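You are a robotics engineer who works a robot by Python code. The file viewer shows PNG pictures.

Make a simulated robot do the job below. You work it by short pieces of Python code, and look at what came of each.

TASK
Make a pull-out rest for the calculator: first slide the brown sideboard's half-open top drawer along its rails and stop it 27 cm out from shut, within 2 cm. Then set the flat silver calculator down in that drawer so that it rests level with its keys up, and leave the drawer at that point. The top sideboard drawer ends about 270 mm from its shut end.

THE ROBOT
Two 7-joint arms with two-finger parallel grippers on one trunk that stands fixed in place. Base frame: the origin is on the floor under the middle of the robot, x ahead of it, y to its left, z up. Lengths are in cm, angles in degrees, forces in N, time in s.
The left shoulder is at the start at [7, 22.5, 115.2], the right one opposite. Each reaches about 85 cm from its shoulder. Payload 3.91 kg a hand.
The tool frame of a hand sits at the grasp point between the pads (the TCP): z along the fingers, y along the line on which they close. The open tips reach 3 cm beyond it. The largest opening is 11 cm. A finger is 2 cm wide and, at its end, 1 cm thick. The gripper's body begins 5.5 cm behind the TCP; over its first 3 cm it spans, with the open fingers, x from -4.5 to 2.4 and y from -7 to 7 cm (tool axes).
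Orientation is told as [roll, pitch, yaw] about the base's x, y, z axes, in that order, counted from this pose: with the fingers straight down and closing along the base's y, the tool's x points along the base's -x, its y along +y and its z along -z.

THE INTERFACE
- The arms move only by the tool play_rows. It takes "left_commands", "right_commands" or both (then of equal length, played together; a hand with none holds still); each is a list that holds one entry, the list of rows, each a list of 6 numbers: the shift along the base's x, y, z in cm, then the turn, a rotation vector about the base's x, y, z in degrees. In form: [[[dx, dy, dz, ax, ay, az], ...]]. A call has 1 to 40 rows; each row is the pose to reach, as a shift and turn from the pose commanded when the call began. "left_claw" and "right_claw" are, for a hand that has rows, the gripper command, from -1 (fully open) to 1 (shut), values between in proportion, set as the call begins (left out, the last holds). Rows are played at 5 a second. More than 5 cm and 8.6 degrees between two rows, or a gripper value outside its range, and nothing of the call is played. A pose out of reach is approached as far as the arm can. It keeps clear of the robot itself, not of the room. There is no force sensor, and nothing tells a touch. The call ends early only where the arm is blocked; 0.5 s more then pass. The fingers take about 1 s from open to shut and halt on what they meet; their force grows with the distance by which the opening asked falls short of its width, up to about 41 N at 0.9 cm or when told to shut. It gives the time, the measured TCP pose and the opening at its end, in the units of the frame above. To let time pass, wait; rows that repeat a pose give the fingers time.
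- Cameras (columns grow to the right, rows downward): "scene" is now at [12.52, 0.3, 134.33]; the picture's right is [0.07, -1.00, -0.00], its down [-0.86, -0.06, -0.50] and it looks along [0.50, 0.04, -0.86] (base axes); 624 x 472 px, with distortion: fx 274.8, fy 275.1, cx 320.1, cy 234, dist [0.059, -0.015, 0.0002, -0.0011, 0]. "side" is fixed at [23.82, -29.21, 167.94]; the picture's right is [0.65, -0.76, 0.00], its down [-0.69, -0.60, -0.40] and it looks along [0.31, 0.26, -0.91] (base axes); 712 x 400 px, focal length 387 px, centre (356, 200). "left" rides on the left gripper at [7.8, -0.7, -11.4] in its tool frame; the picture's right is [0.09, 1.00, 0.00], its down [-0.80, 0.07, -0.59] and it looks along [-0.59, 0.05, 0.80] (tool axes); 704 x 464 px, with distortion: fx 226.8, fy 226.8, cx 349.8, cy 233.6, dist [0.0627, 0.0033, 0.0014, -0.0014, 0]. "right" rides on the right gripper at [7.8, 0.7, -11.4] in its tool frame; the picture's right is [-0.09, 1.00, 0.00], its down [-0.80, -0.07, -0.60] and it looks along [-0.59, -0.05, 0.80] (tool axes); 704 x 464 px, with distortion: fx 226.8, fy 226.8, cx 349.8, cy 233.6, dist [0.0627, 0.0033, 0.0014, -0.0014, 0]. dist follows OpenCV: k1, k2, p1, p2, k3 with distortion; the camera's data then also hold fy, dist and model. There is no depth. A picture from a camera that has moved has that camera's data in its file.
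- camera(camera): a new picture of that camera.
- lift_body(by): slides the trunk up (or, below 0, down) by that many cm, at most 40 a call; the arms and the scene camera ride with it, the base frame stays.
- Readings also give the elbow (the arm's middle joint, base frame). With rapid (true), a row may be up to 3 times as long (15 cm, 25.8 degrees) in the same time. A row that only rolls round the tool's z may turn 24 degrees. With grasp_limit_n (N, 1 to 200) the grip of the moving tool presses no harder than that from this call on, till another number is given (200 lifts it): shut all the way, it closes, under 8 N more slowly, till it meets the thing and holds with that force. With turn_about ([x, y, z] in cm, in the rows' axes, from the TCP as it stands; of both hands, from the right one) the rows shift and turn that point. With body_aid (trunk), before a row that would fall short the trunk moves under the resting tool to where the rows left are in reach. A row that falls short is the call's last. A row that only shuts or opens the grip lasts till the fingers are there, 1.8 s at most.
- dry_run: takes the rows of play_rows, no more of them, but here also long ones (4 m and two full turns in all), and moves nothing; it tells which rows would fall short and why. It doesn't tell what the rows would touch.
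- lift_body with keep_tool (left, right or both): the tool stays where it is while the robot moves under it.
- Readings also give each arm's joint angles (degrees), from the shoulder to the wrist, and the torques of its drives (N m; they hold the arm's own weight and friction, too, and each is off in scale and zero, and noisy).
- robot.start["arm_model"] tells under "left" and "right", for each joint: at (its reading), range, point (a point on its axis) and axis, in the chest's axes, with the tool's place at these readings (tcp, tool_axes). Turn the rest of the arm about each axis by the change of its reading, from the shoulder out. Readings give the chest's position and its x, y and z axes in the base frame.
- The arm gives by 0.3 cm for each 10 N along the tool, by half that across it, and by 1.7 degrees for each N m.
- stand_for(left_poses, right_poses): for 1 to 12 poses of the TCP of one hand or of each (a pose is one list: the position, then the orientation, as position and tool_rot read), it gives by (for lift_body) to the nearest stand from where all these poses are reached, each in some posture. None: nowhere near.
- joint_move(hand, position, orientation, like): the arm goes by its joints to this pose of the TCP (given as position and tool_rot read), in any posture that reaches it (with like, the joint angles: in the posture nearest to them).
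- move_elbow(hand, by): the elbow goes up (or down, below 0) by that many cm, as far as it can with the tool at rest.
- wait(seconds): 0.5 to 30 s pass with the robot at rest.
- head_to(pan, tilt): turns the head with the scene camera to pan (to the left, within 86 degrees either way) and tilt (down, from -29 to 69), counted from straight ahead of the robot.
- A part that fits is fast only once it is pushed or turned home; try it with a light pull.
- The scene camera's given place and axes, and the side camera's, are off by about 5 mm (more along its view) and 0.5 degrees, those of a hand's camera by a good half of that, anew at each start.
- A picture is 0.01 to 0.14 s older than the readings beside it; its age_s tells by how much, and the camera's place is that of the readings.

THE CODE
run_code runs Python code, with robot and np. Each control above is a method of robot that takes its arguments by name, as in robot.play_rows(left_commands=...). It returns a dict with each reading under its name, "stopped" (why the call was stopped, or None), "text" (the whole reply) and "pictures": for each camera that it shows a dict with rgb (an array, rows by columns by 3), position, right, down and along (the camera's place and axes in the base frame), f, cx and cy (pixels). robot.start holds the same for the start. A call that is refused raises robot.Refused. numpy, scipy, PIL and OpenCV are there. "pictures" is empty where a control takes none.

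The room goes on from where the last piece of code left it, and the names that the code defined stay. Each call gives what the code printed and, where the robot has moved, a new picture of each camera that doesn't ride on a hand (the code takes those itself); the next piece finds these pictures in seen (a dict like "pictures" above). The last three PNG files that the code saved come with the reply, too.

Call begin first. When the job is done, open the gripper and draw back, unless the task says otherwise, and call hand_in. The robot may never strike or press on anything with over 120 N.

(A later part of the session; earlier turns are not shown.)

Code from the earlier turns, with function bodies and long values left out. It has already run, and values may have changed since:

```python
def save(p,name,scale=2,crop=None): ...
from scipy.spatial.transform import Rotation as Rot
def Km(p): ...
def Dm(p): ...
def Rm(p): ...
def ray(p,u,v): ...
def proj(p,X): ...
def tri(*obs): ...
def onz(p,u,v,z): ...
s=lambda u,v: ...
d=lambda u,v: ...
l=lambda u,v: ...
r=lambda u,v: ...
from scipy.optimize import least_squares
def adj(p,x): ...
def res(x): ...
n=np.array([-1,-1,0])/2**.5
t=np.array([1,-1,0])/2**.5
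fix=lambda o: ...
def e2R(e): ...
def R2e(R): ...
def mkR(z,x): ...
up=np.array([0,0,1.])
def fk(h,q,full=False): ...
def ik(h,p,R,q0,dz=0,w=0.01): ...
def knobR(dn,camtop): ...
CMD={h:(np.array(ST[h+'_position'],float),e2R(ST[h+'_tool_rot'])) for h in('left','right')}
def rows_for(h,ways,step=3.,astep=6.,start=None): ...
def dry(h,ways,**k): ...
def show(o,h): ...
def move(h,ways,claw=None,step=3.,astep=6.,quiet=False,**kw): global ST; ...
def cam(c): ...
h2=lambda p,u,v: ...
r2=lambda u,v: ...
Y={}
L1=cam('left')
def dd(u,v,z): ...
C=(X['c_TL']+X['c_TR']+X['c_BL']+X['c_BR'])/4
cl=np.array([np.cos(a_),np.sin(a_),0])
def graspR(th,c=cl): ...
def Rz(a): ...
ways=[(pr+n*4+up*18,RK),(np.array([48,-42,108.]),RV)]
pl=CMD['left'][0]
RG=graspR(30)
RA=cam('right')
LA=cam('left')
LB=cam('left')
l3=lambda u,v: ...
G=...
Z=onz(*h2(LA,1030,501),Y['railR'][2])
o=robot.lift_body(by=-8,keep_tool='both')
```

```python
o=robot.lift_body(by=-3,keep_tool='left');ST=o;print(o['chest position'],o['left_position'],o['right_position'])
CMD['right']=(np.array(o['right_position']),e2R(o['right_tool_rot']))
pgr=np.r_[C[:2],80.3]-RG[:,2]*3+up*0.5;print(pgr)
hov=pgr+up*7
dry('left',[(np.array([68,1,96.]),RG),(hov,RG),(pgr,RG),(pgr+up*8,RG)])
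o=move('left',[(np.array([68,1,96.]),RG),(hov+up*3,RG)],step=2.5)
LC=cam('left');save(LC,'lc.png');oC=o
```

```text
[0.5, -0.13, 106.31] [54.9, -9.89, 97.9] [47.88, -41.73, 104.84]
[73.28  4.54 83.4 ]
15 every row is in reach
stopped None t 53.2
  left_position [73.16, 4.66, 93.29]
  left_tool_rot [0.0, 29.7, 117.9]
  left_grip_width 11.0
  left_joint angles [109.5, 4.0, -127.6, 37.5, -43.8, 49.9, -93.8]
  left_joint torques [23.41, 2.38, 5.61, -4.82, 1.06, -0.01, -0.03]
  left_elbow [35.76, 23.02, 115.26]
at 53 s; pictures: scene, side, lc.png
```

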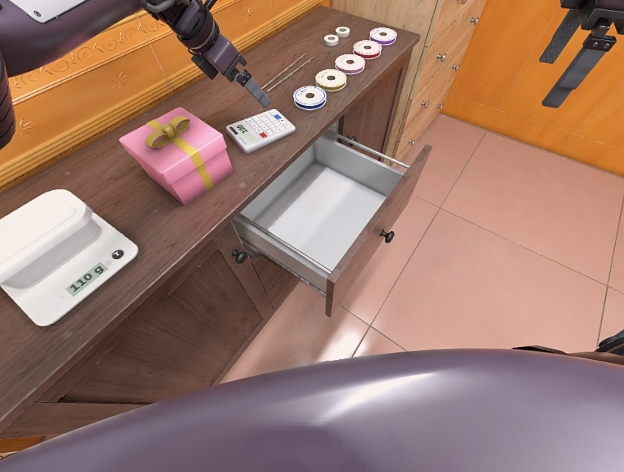

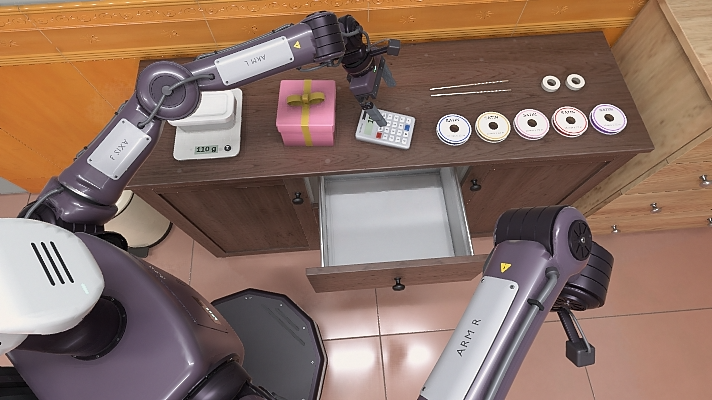

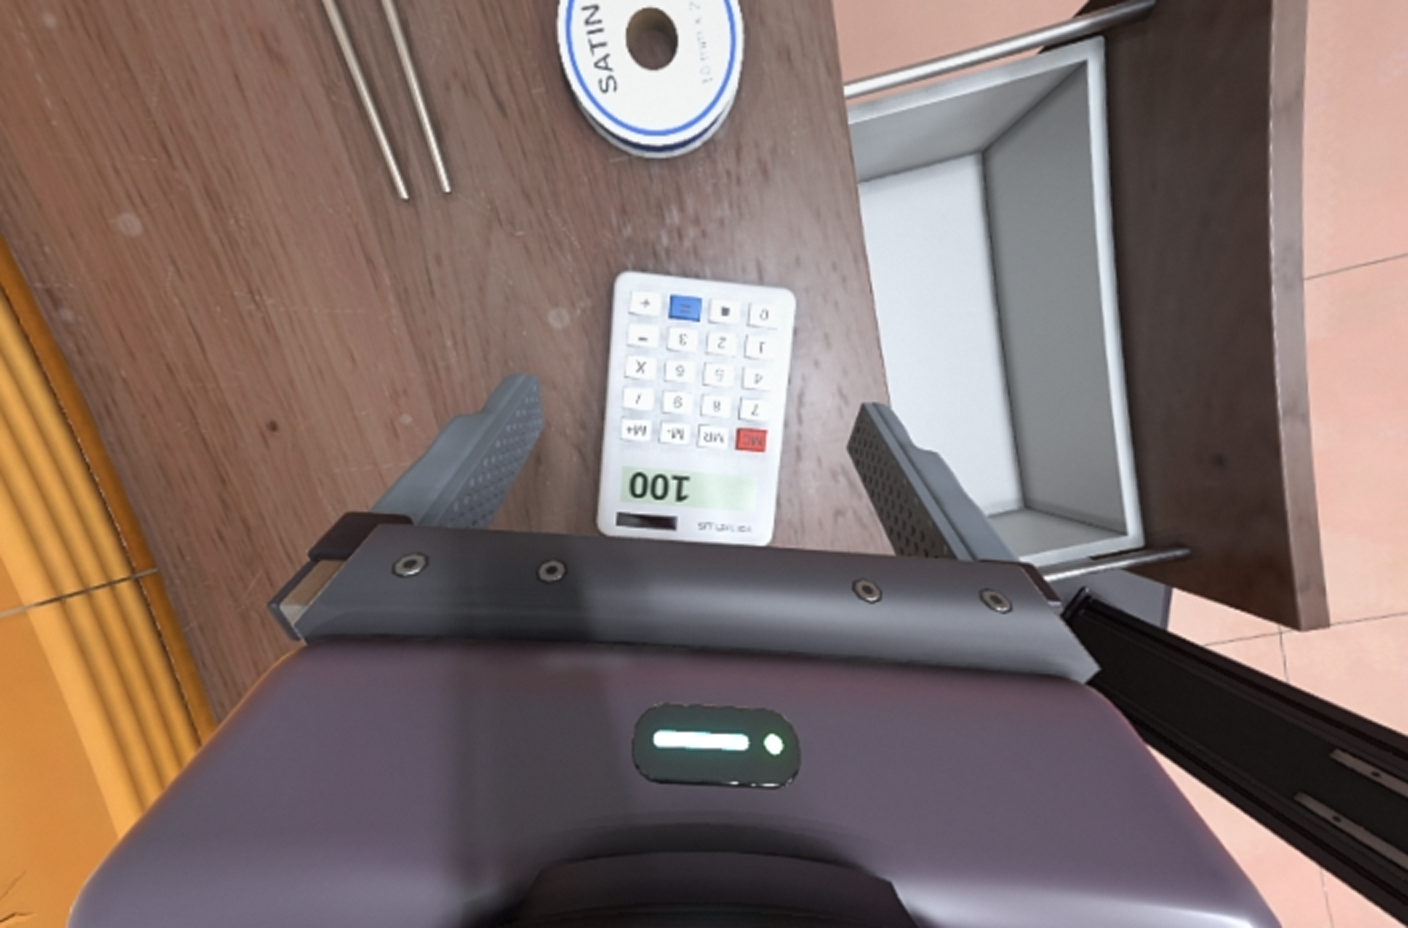

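```python
def toolof(p):
    # recover tool pose from given camera pose
    Rc=np.array([p['right'],p['down'],p['along']]).T
    R=Rc@Rct.T;return np.array(p['position'])-R@pct,R
Rt=e2R(oC['left_tool_rot']);pt=np.array(oC['left_position'])
Rct=Rt.T@np.array([LC['right'],LC['down'],LC['along']]).T;pct=Rt.T@(LC['position']-pt);print(pct,Rct.T)
def mount(p,x):
    pt,R=toolof(p);q=dict(p);Rx=R@Rot.from_rotvec(np.radians(x[3:6])).as_matrix()@R.T
    q['position']=p['position']+R@x[:3]
    for k in('right','down','along'):q[k]=Rx@p[k]
    return q
for x_ in(1,-1):
  for y_ in(-5.5,5.5): print(x_,y_,proj(LC,pt+Rt@[x_,y_,3])*2+.5)
G={'red':[h2(LA,639,396),h2(LB,372,475),l3(909,576),h2(LC,751,440)],
'blue':[h2(LA,583,288),h2(LB,298,357),l3(855,661),h2(LC,685,308)],
'solar':[h2(LA,555,462),h2(LB,270,550),l3(1018,621),h2(LC,647,522)],
'spot2':[h2(LA,482,296),h2(LB,186,363),l3(921,719),h2(LC,558,318)],
'spot3':[h2(LA,126,215),h2(LC,129,224)],
'knot':[h2(LA,246,382),h2(LC,272,426)],
'floorFR':[h2(LA,885,161),h2(LB,742,203),l3(478,307),h2(LC,982,152)],
'floorFL':[h2(LB,805,519),h2(LC,1025,508)],
'wallFR':[h2(LA,942,84),h2(LB,762,139),l3(356,325),h2(LC,1087,54)],
'railR':[h2(LA,979,48),h2(LB,781,106),l3(279,321),h2(LC,1153,4)],
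'tile':[h2(LA,1180,290),h2(LB,1113,313)],
}
ks=list(G);X0=[tri(*G[k])[0] for k in ks]
def res2(x):
    out=list(x[:3]/.3)+list(x[3:6]/.3)
    for j,k in enumerate(ks):
        for p,u,v in G[k]: out+=list((proj(mount(p,x[:6]),x[6+3*j:9+3*j])[0]-[u,v])/.6)
    return np.array(out)
so=least_squares(res2,np.r_[np.zeros(6),np.concatenate(X0)],loss='soft_l1');MX=so.x[:6];print(MX,np.sqrt(np.mean(so.fun[6:]**2))*.6)
for j,k in enumerate(ks):
    Y[k]=so.x[6+3*j:9+3*j];print(k,Y[k],round(Y[k]@n,2),round(Y[k]@t,2))
for x_ in(1,-1):
  for y_ in(-5.5,5.5): print(x_,y_,proj(mount(LC,MX),pt+Rt@[x_,y_,3])*2+.5)
save(LC,'lc.png',6,(240,120,460,290))
```

```text
[  7.76  -0.57 -11.38] [[ 0.09  1.    0.  ]
 [-0.8   0.07 -0.6 ]
 [-0.59  0.05  0.8 ]]
1 -5.5 [[535.33 362.5 ]]
1 5.5 [[857.36 389.65]]
-1 -5.5 [[542.69 414.72]]
-1 5.5 [[841.3 438. ]]
[ 0.42  0.17  0.1   0.44 -0.05 -0.08] 0.33224703246995685
red [70.22  2.76 81.82] -51.61 47.7
blue [77.17 -1.29 81.45] -53.66 55.47
solar [72.68  9.76 82.07] -58.3 44.49
spot2 [83.    2.88 80.03] -60.73 56.65
spot3 [92.39  8.18 89.41] -71.11 59.55
knot [92.02 15.94 80.87] -76.34 53.8
floorFR [ 62.8  -34.09  57.47] -20.3 68.51
floorFL [36.2  -8.14 57.1 ] -19.85 31.35
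wallFR [ 62.87 -34.72  68.24] -19.9 69.01
railR [ 62.24 -35.46  71.76] -18.93 69.08
tile [-19.34 -87.28  -3.69] 75.4 48.04
1 -5.5 [[534.3  373.93]]
1 5.5 [[852.9  401.86]]
-1 -5.5 [[541.55 424.67]]
-1 5.5 [[837.27 448.9 ]]
at 53 s; pictures: lc.png
```

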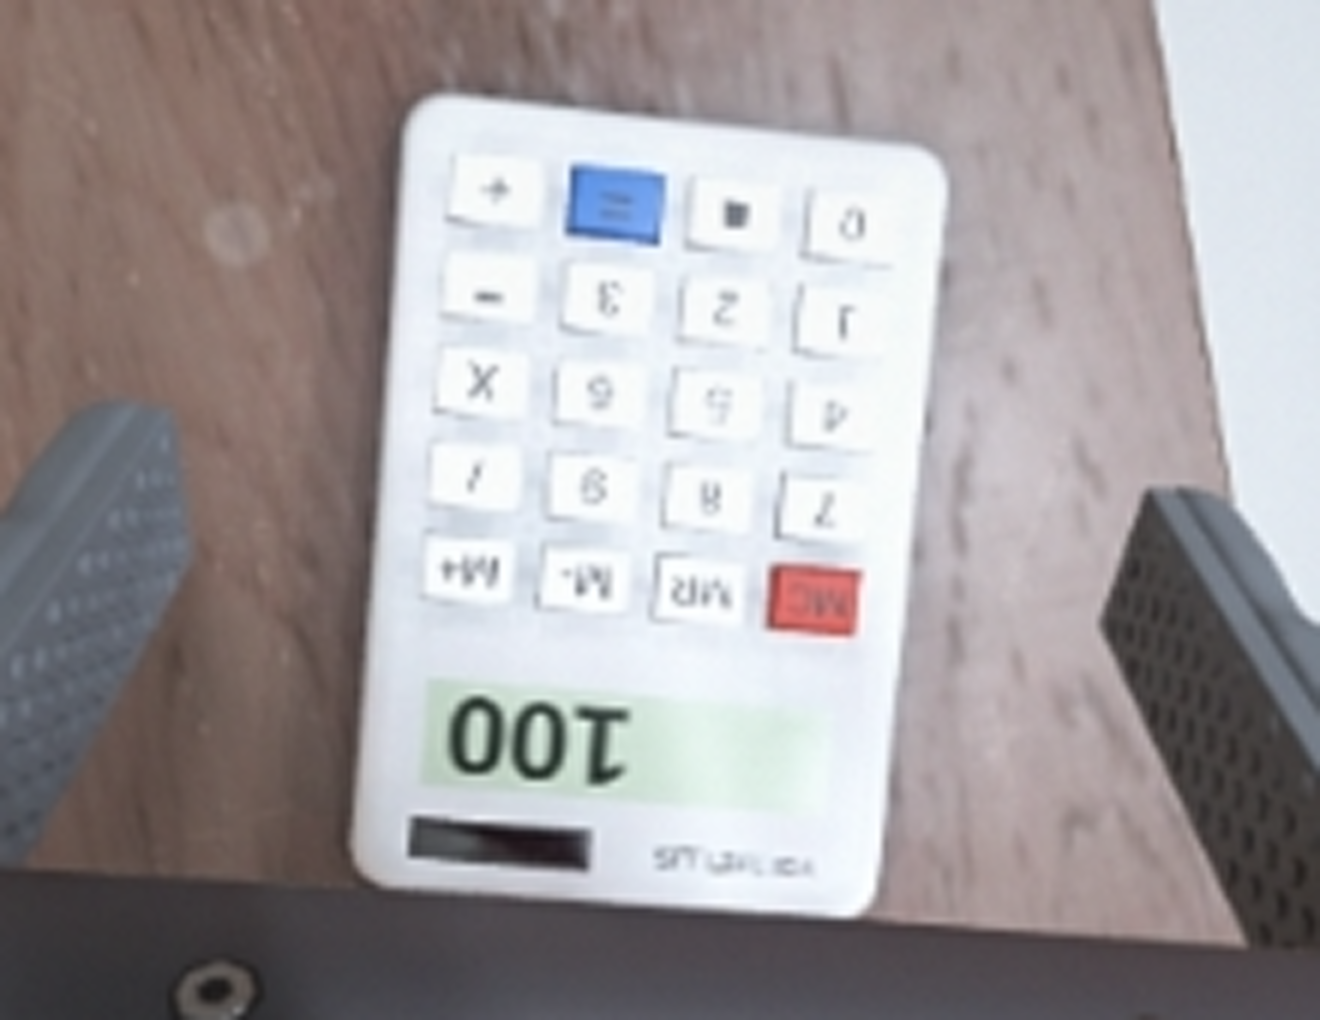

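```python
c6=lambda u,v:(240+u/6-.42,120+v/6-.42)
tips=[([1,-1],c6(170,405)),([-1,-1],c6(190,550)),([1,1],c6(1148,490)),([-1,1],c6(1100,627))]
ks=[k for k in G if k not in('spot3','tile')];X0=[tri(*G[k])[0] for k in ks]
def res3(x):
    out=list(x[:3]/.3)+list(x[3:6]/.3)+[x[6]/.1,x[7]/.1,x[8]/.2]
    m=mount(LC,x[:6])
    for (a,b),uv in tips: out+=list((proj(m,pt+Rt@[a*(1+x[6]),b*(5.5+x[7]),3+x[8]])[0]-uv)/.4)
    for j,k in enumerate(ks):
        for p,u,v in G[k]: out+=list((proj(mount(p,x[:6]),x[9+3*j:12+3*j])[0]-[u,v])/.7)
    return np.array(out)
so=least_squares(res3,np.r_[np.zeros(9),np.concatenate(X0)],loss='soft_l1');MX=so.x[:6];print(so.x[:9],np.sqrt(np.mean(so.fun[9:]**2)))
for j,k in enumerate(ks):
    Y[k]=so.x[9+3*j:12+3*j];print(k,Y[k],round(Y[k]@n,2),round(Y[k]@t,2))
m=mount(LC,MX)
E={}
for nm,uv,z in(('farL',(400,160),81.0),('nearL',(352,830),81.8),('farR',(946,200),81.0),('nearR',(880,870),81.8),('end1',(670,115),81.0),('end2',(610,902),81.9)):
    E[nm]=onz(m,*c6(*uv),z);print(nm,E[nm],(E[nm]-pt)@Rt[:,1],(E[nm]-pt)@cl)
ax=(E['farL']+E['farR']-E['nearL']-E['nearR']);print(np.degrees(np.arctan2(ax[1],ax[0])))
```

```text
[ 0.21 -0.05  0.55  0.33  0.02 -0.14 -0.06  0.02  0.17] 0.548250294078072
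red [70.4   2.75 81.3 ] -51.72 47.84
blue [77.35 -1.3  80.92] -53.77 55.61
solar [72.86  9.75 81.54] -58.41 44.62
spot2 [83.19  2.87 79.47] -60.86 56.8
knot [92.26 15.98 80.24] -76.54 53.94
floorFR [ 62.95 -34.11  57.09] -20.39 68.63
floorFL [36.36 -8.19 56.7 ] -19.92 31.5
wallFR [ 63.03 -34.73  67.86] -20.01 69.13
railR [ 62.4  -35.46  71.37] -19.05 69.2
farL [80.93  0.2  81.  ] -4.781559675076735 7.576522057828852
nearL [75.33 10.9  81.8 ] -4.841842000682907 -4.49784292280741
farR [72.32 -4.62 81.  ] 5.0832943330518425 7.809097914236455
nearR [66.62  6.33 81.8 ] 5.00174885431127 -4.540457796202542
end1 [77.32 -3.1  81.  ] -0.04718238449074793 8.808895840694465
end2 [70.6   9.52 81.9 ] -0.009223331817184313 -5.496221190509385
-62.432708387511575
at 53 s; pictures: none, as the robot has not moved
```

```python
RG=graspR(30,np.array([np.cos(np.radians(-62.3)),np.sin(np.radians(-62.3)),0]))
tgt=pt+Rt[:,1]*0.115
off=CMD['left'][0]-pt;off[2]=0
def lat(o): return (np.array(o['left_position'])-tgt)@RG[:,1]
o=move('left',[(np.r_[tgt[:2],86.]+off,RG)],step=1.2);print('lateral',lat(o))
LD=cam('left');save(LD,'ld.png',4,(200,90,500,300));oD=o
```

```text
stopped None t 55.2
  left_position [73.04, 4.55, 85.92]
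  left_tool_rot [0.0, 29.7, 118.0]
  left_grip_width 11.0
  left_joint angles [102.7, 5.7, -126.1, 39.9, -39.5, 42.9, -94.0]
  left_joint torques [24.25, 2.62, 5.11, -4.26, 1.15, 0.1, -0.02]
  left_elbow [36.53, 23.81, 111.91]
lateral 0.042380560739585856
at 55 s; pictures: scene, side, ld.png
```

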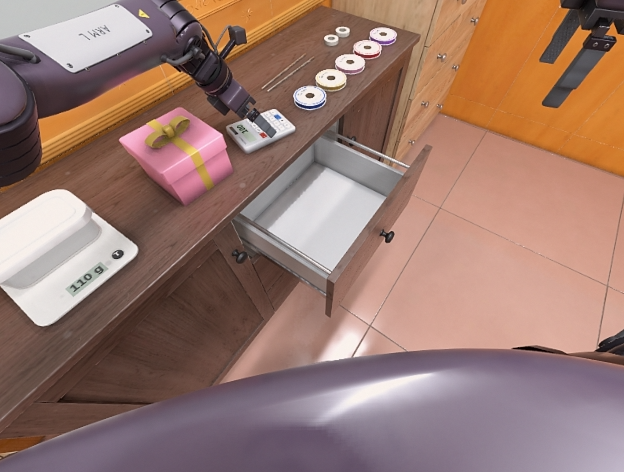

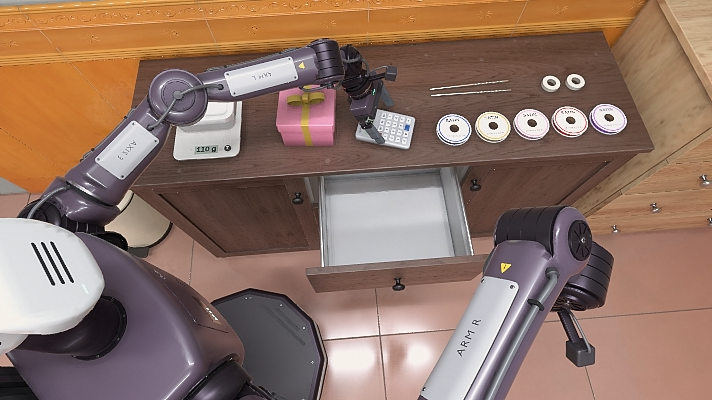

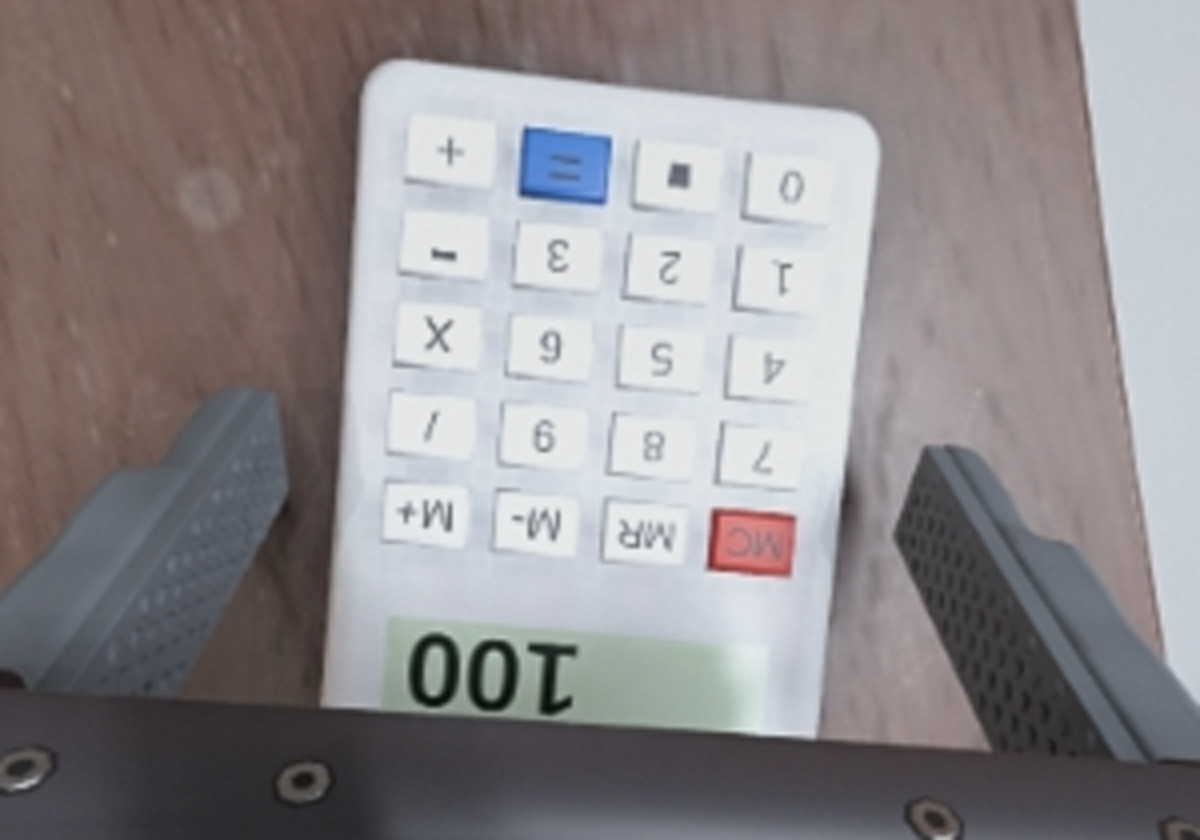

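```python
o=move('left',[(np.r_[tgt[:2],83.45]+off,RG)],step=.5);print('lateral',lat(o))
LE=cam('left');save(LE,'le.png',4,(200,70,500,300));oE=o
save(cam('scene'),'s.png',6,(130,40,310,180));save(cam('side'),'d.png',6,(270,30,430,170))
```

```text
stopped None t 56.9
  left_position [73.03, 4.48, 83.21]
  left_tool_rot [0.0, 29.7, 118.0]
  left_grip_width 11.0
  left_joint angles [100.1, 5.7, -126.2, 39.4, -37.8, 41.4, -94.2]
  left_joint torques [24.18, 2.08, 5.19, -3.99, 1.26, 0.03, -0.01]
  left_elbow [36.76, 23.89, 110.66]
lateral 0.08377344019785764
at 57 s; pictures: scene, side, le.png, s.png, d.png
```

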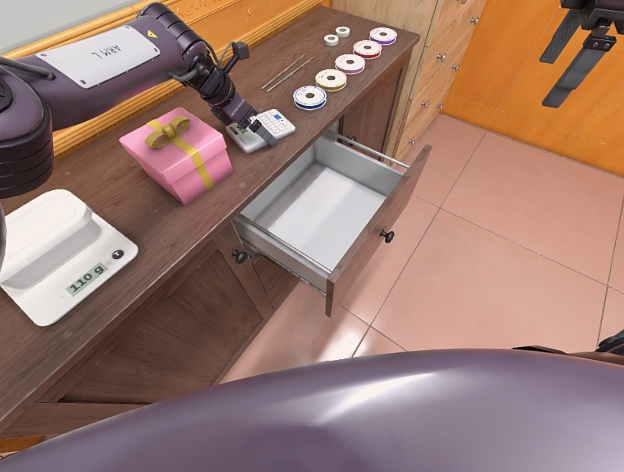

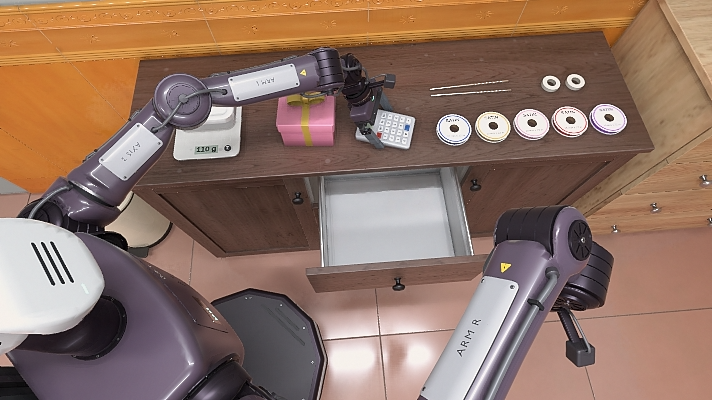

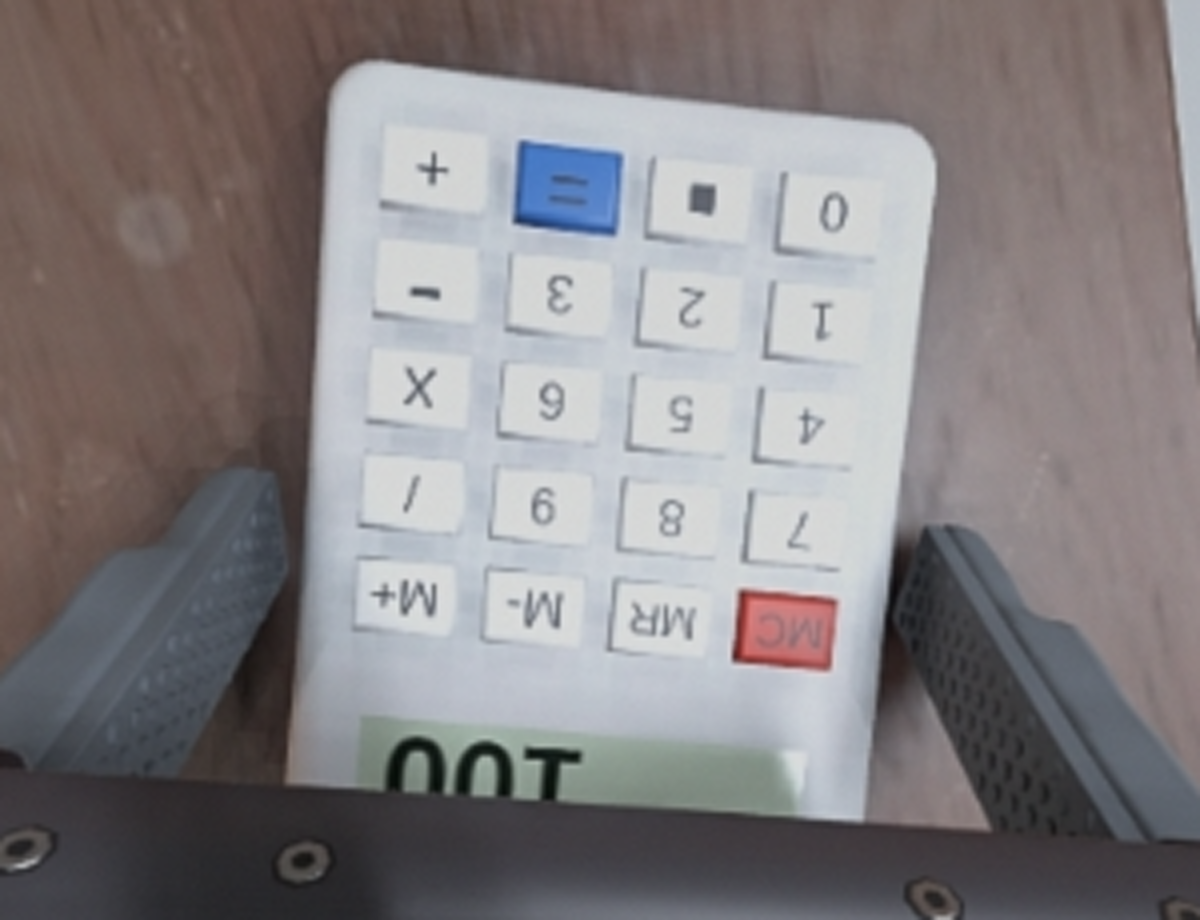

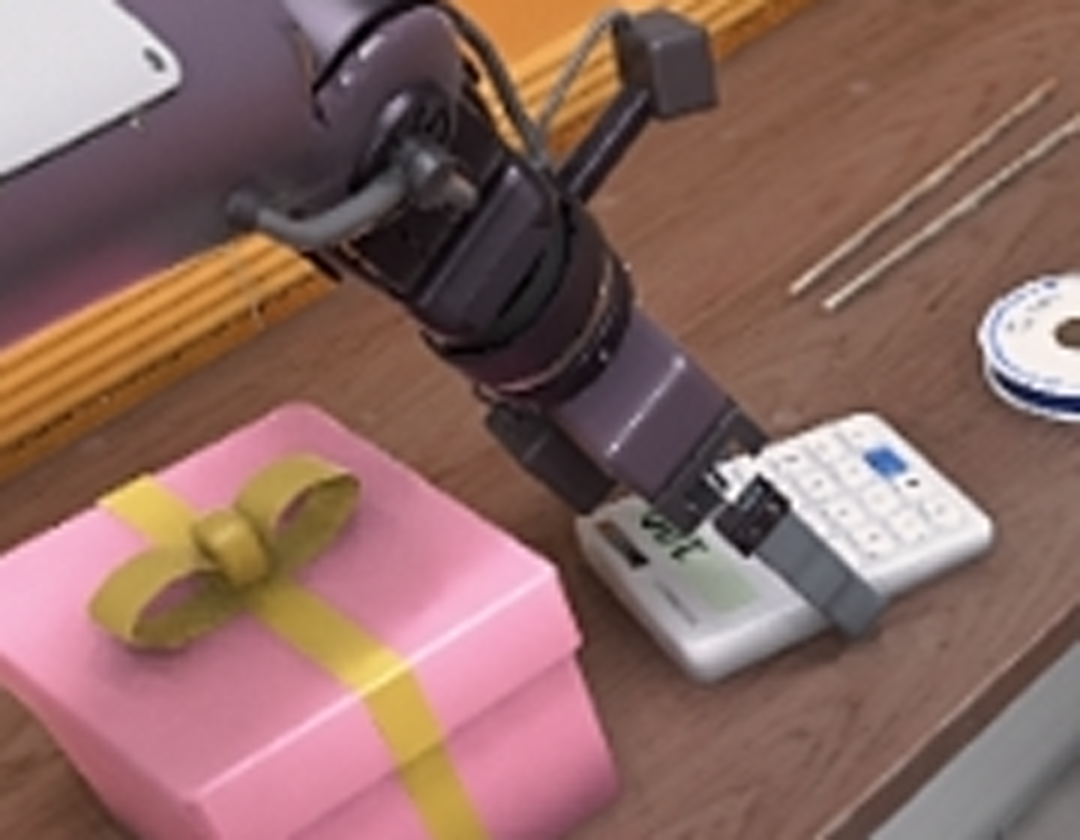

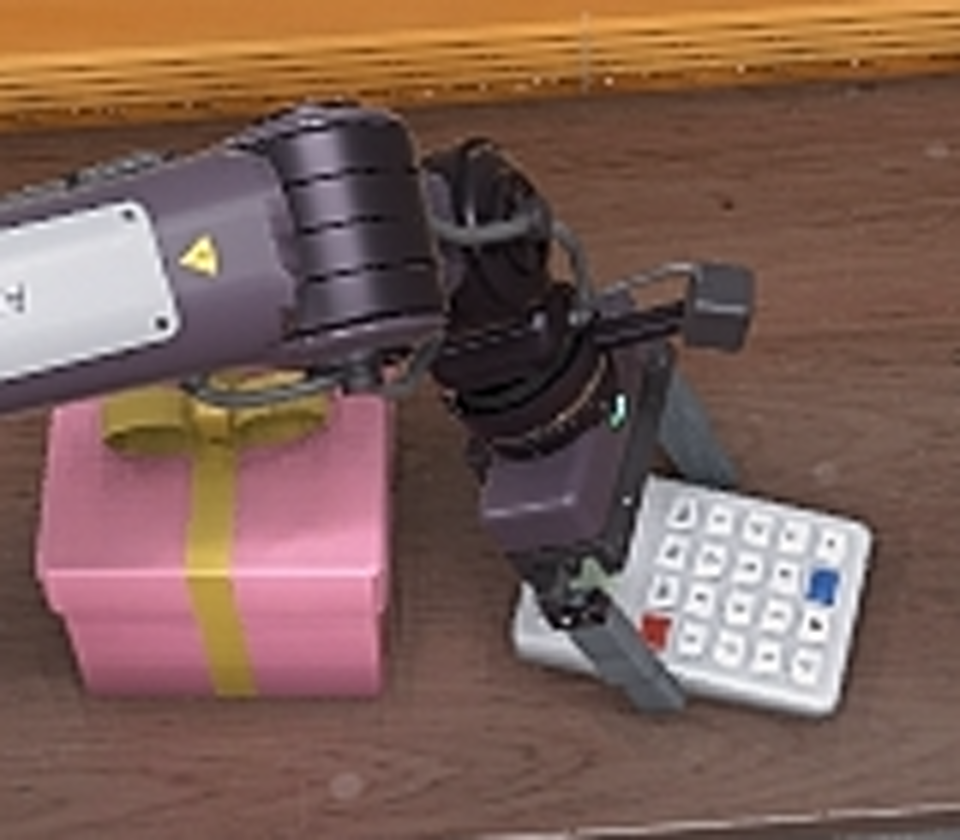

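```python
pc=CMD['left'][0].copy()
o=move('left',[(pc,RG)],claw=1,grasp_limit_n=22)
o=robot.wait(seconds=0.6);show(o,'left');oG=o
LF=cam('left');save(LF,'lf.png',3,(200,70,500,300))
if o['left_grip_width']>9:
    o=move('left',[(pc+up*2.5,RG)],step=.6)
    LG=cam('left');save(LG,'lg.png',3,(200,70,500,300))
    save(cam('scene'),'s.png',6,(130,40,310,180))
```

```text
stopped None t 58.6
  left_position [73.0, 4.59, 83.35]
  left_tool_rot [0.0, 29.8, 117.8]
  left_grip_width 9.96
  left_joint angles [100.2, 5.9, -126.1, 39.8, -37.7, 41.2, -94.3]
  left_joint torques [25.18, 2.12, 5.5, -4.63, 1.28, 0.13, -0.02]
  left_elbow [36.73, 23.81, 110.86]
stopped None t 59.2
  left_position [73.01, 4.59, 83.38]
  left_tool_rot [-0.1, 29.8, 117.8]
  left_grip_width 9.96
  left_joint angles [100.2, 5.9, -126.1, 39.8, -37.7, 41.2, -94.3]
  left_joint torques [24.64, 2.61, 5.64, -4.66, 1.47, 0.01, -0.07]
  left_elbow [36.73, 23.81, 110.86]
stopped None t 60.7
  left_position [72.99, 4.49, 85.83]
  left_tool_rot [-0.1, 29.8, 117.8]
  left_grip_width 9.96
  left_joint angles [102.7, 5.9, -126.0, 40.4, -39.2, 42.6, -93.9]
  left_joint torques [24.47, 1.96, 6.09, -4.48, 1.52, 0.02, -0.07]
  left_elbow [36.45, 23.89, 111.78]
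at 61 s; pictures: scene, side, lf.png, lg.png, s.png
```

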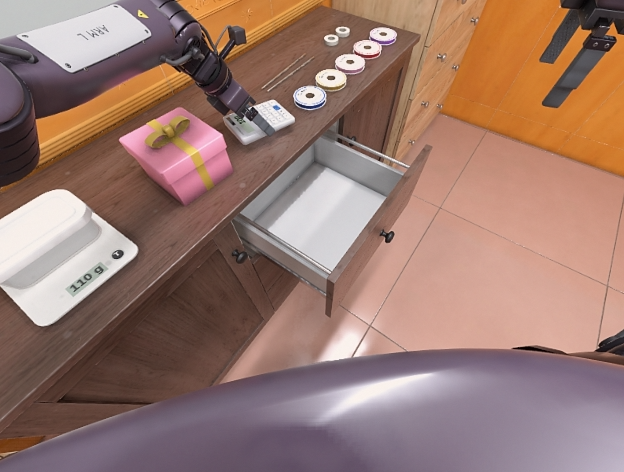

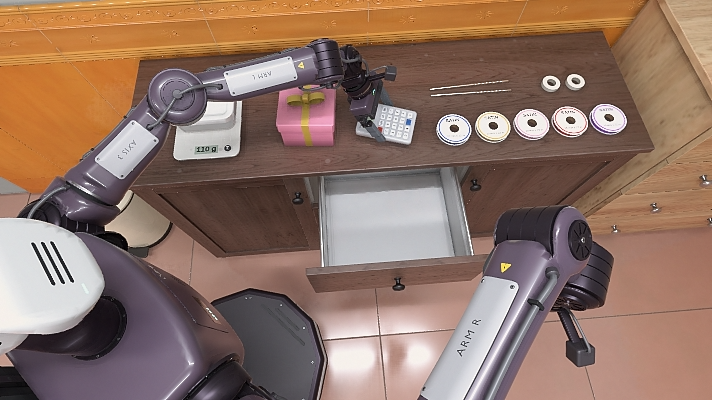

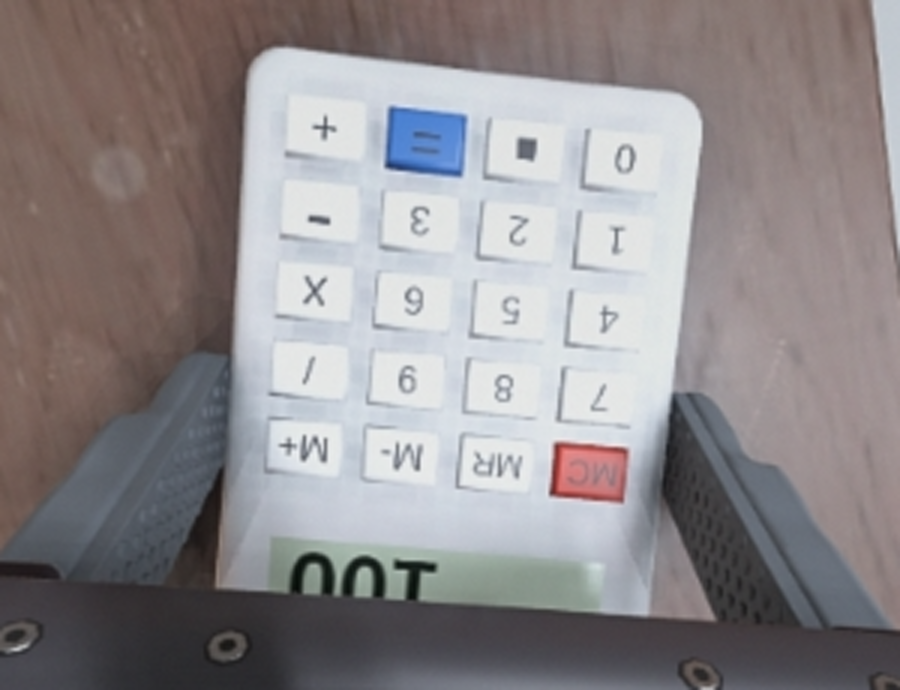

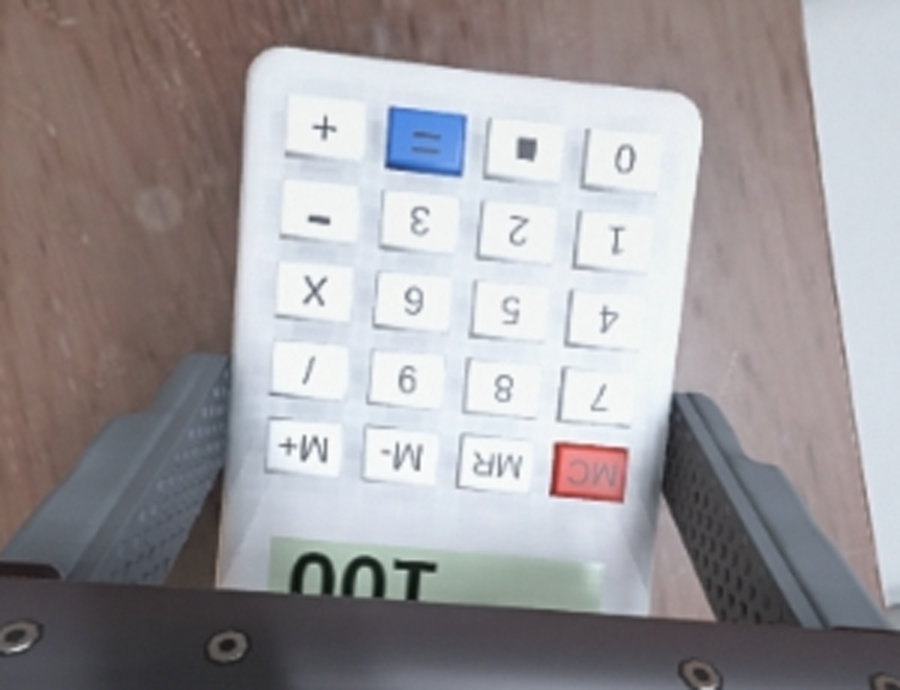

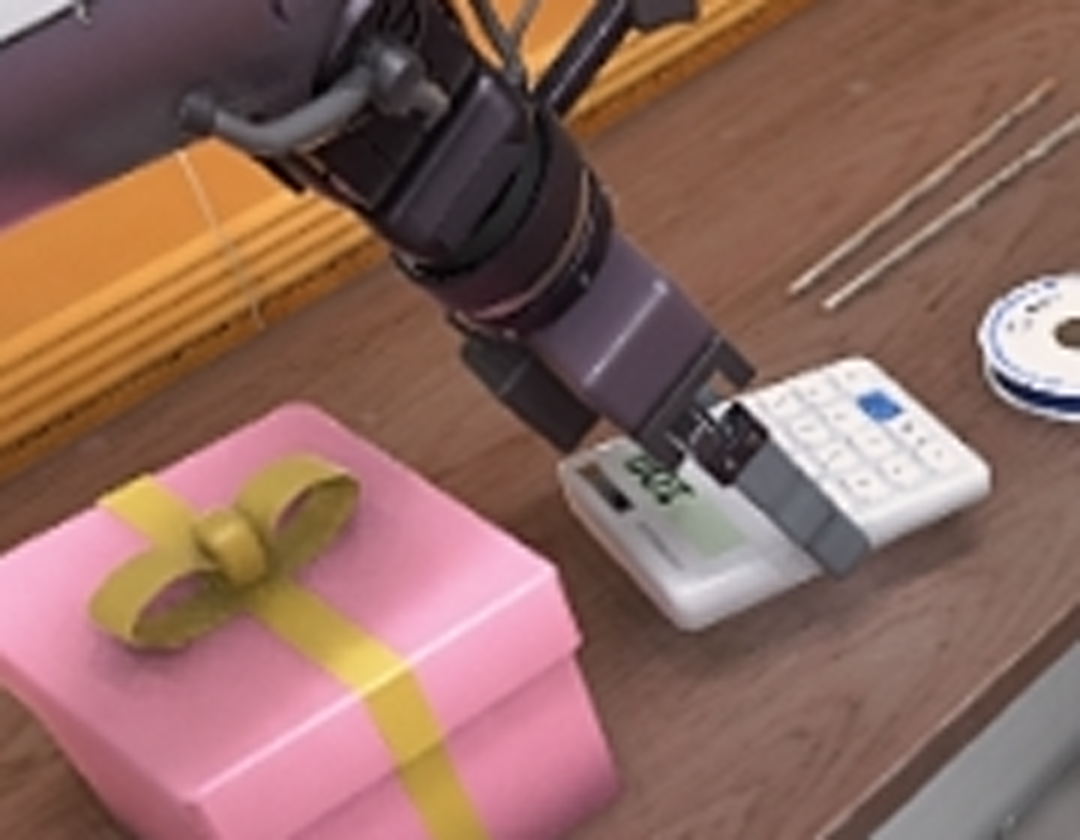

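```python
def ntz(p): p=np.atleast_2d(p);return np.c_[p@n,p@t,p[:,2]]
def P3(a,b,z): return n*a+t*b+up*z
def boxd(P_,lo,hi): return np.linalg.norm(np.maximum(np.maximum(np.array(lo)-P_,P_-np.array(hi)),0),axis=1).min()
OB={'counter':([-85,-20,0],[-42.9,120,80]),'front':([-19.1,26.8,54],[-17.1,73.1,77.6]),'Lside':([-45,29.8,54],[-19,31.5,72.6]),'Rside':([-45,68.4,54],[-19,70.2,72.6]),'gift':([-64.5,22,80],[-50,37.5,93])}
def clear(pts,p):
    seg={'upper':(pts[1],pts[3]),'fore':(pts[3],pts[4]),'link':(pts[4],pts[5]),'hand':(pts[5],p)}
    out={}
    for k,(a,b) in seg.items():
        P_=ntz(a+(b-a)*np.linspace(0,1,30)[:,None]);dd_={j:boxd(P_,*v) for j,v in OB.items()};j=min(dd_,key=dd_.get);out[k]=(j,round(float(dd_[j]),1))
    return out
qn=np.array(o['left_joint angles'])
RP=graspR(30,t)
for tt in (49,52):
  for dz in (-9,-14,-19):
    q=qn
    for z in (90,75,60.5):
        p=P3(-31.5,tt,z);q,e,pts=ik('left',p,RP,q,dz)
    print(tt,dz,q.round(),round(e,2),ntz(pts[3:6]).round().tolist(),clear(pts,p))
pa=P3(-31.5,50,90)
dry('left',[(pc+up*7,RG),(P3(-45,50,90.5),RG),(pa,RP),(P3(-31.5,50,60),RP)])
o=move('left',[(pc+up*7,RG),(P3(-45,50,90.5),RG),(pa,RP)],step=1.6,astep=3)
LH=cam('left');save(LH,'lh.png')
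```

```text
49 -9 [  80.   -7. -128.   57.  -27.   -4.  -62.] 0.01 [[-37.0, 13.0, 100.0], [-32.0, 36.0, 84.0], [-31.0, 39.0, 77.0]] {'upper': ('gift', 16.8), 'fore': ('counter', 11.5), 'link': ('Lside', 9.1), 'hand': ('Lside', 9.1)}
49 -14 [  87.   -5. -125.   65.  -31.   -4.  -59.] 0.01 [[-39.0, 13.0, 99.0], [-32.0, 36.0, 84.0], [-31.0, 39.0, 77.0]] {'upper': ('gift', 15.4), 'fore': ('counter', 11.4), 'link': ('Lside', 9.1), 'hand': ('Lside', 9.1)}
49 -19 [  93.   -2. -122.   71.  -35.   -3.  -57.] 0.01 [[-40.0, 12.0, 97.0], [-32.0, 36.0, 84.0], [-31.0, 39.0, 77.0]] {'upper': ('gift', 14.6), 'fore': ('counter', 11.3), 'link': ('Lside', 9.1), 'hand': ('Lside', 9.1)}
52 -9 [  77.  -14. -128.   44.  -28.    2.  -64.] 0.02 [[-34.0, 15.0, 99.0], [-31.0, 39.0, 83.0], [-31.0, 42.0, 77.0]] {'upper': ('gift', 18.0), 'fore': ('counter', 12.1), 'link': ('counter', 11.4), 'hand': ('counter', 11.4)}
52 -14 [  85.  -10. -125.   54.  -32.    1.  -61.] 0.01 [[-37.0, 14.0, 97.0], [-31.0, 39.0, 83.0], [-31.0, 42.0, 77.0]] {'upper': ('gift', 16.1), 'fore': ('counter', 12.0), 'link': ('counter', 11.4), 'hand': ('counter', 11.4)}
52 -19 [  91.   -8. -122.   61.  -35.    1.  -59.] 0.01 [[-38.0, 14.0, 96.0], [-31.0, 39.0, 83.0], [-31.0, 42.0, 77.0]] {'upper': ('gift', 15.0), 'fore': ('counter', 11.8), 'link': ('counter', 11.4), 'hand': ('counter', 11.4)}
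21 every row is in reach
stopped None t 65.4
  left_position [57.48, -13.0, 89.91]
  left_tool_rot [0.1, 29.9, 135.2]
  left_grip_width 9.96
  left_joint angles [111.2, 3.1, -106.8, 77.9, -53.0, 7.4, -53.7]
  left_joint torques [19.01, 4.04, 9.01, -3.42, 1.29, -0.48, 0.09]
  left_elbow [35.28, 22.32, 116.61]
at 65 s; pictures: scene, side, lh.png
```

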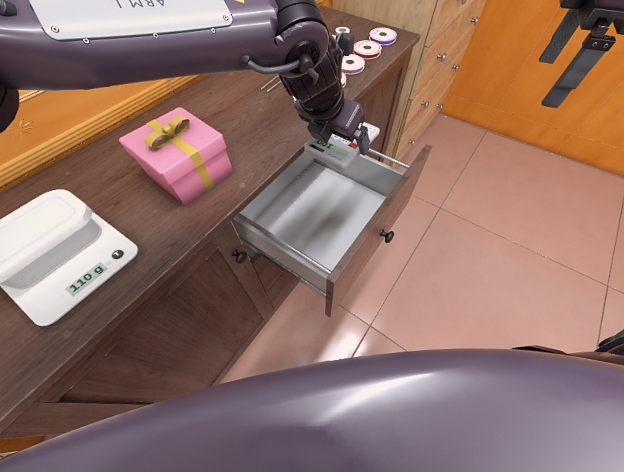

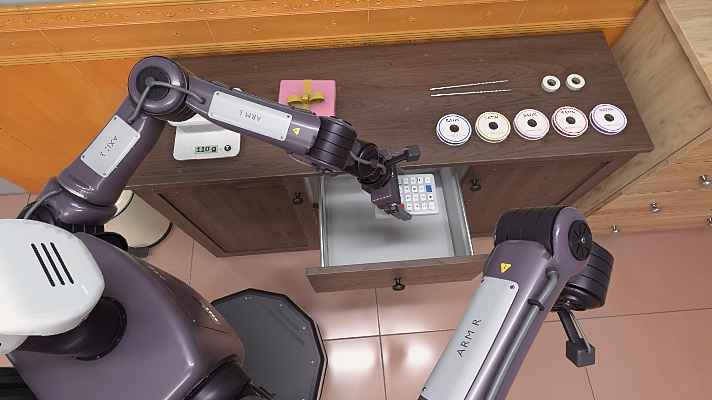

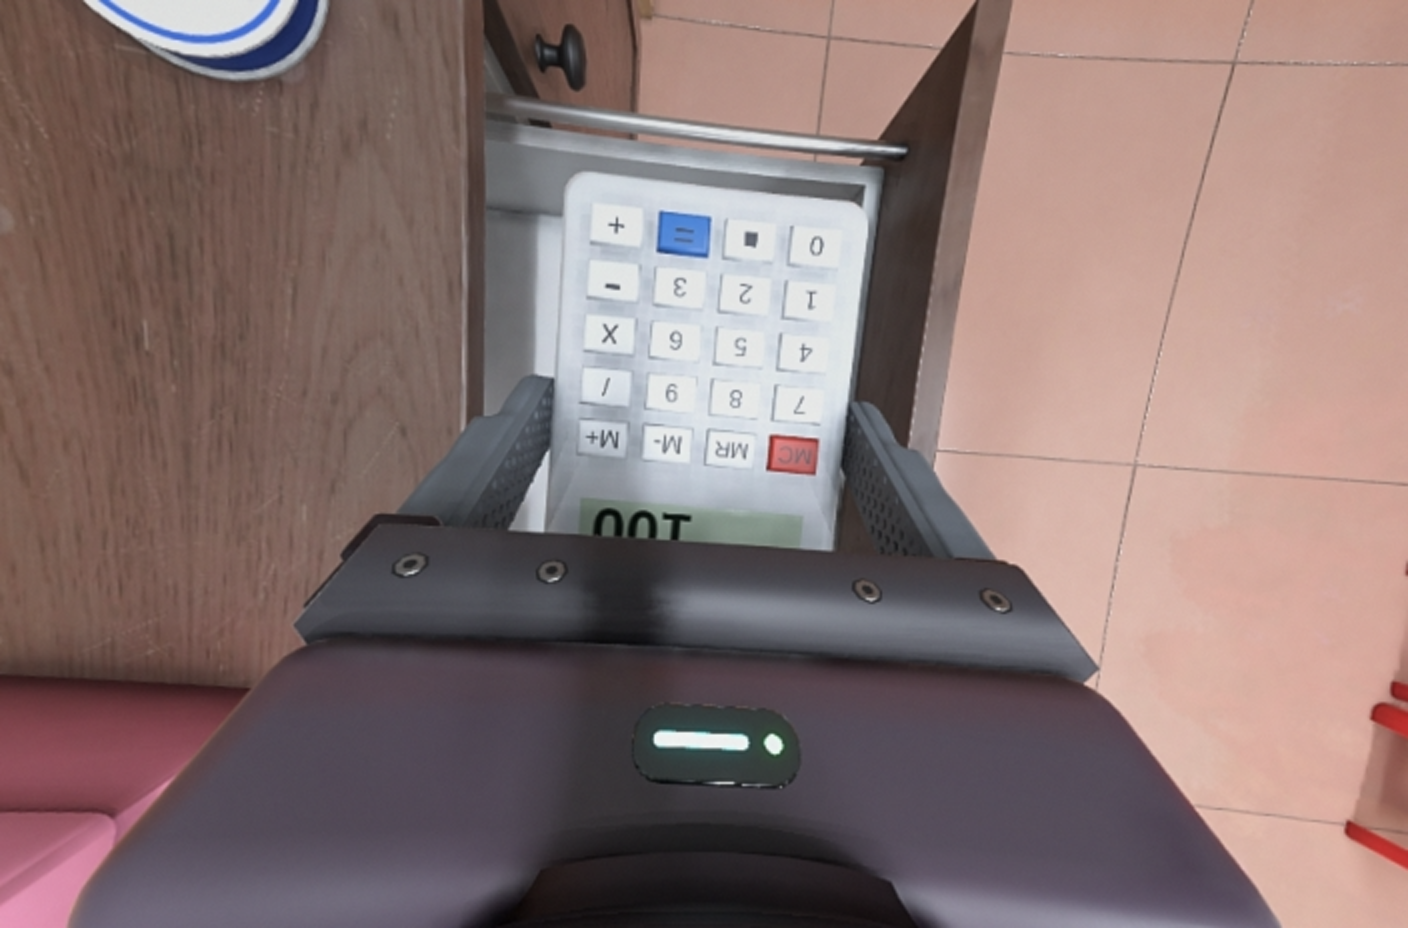

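```python
def clr(o):
    pts=fk('left',o['left_joint angles'],True)[2]@np.array(o['chest axes'])+o['chest position'];return clear(pts,np.array(o['left_position']))
o=move('left',[(P3(-31.3,51,75),RP)],step=1.5);print(clr(o))
LI=cam('left')
if not o['stopped']:
    o=move('left',[(P3(-31.3,51,64.5),RP)],step=1.2);print(clr(o))
LJ=cam('left');save(LJ,'lj.png');save(cam('scene'),'s.png',4,(180,80,440,320));save(cam('side'),'d.png',4,(260,120,520,310))
```

```text
stopped None t 68.0
  left_position [58.17, -13.87, 74.82]
  left_tool_rot [0.1, 29.9, 135.2]
  left_grip_width 9.96
  left_joint angles [95.2, -1.8, -115.3, 70.3, -41.3, -2.0, -58.6]
  left_joint torques [20.62, 2.98, 9.11, -1.53, 1.34, -0.28, -0.02]
  left_elbow [36.79, 19.93, 108.51]
{'upper': ('gift', 20.7), 'fore': ('gift', 17.5), 'link': ('counter', 16.5), 'hand': ('counter', 11.6)}
stopped None t 70.9
  left_position [58.04, -13.82, 64.45]
  left_tool_rot [0.1, 29.9, 135.2]
  left_grip_width 9.96
  left_joint angles [82.5, -6.5, -121.5, 58.3, -32.4, -4.0, -64.3]
  left_joint torques [20.59, 0.54, 7.68, -1.82, 1.4, -0.25, 0.06]
  left_elbow [36.1, 17.33, 101.45]
{'upper': ('gift', 17.1), 'fore': ('counter', 13.6), 'link': ('counter', 11.8), 'hand': ('counter', 11.6)}
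at 71 s; pictures: scene, side, lj.png, s.png, d.png
```

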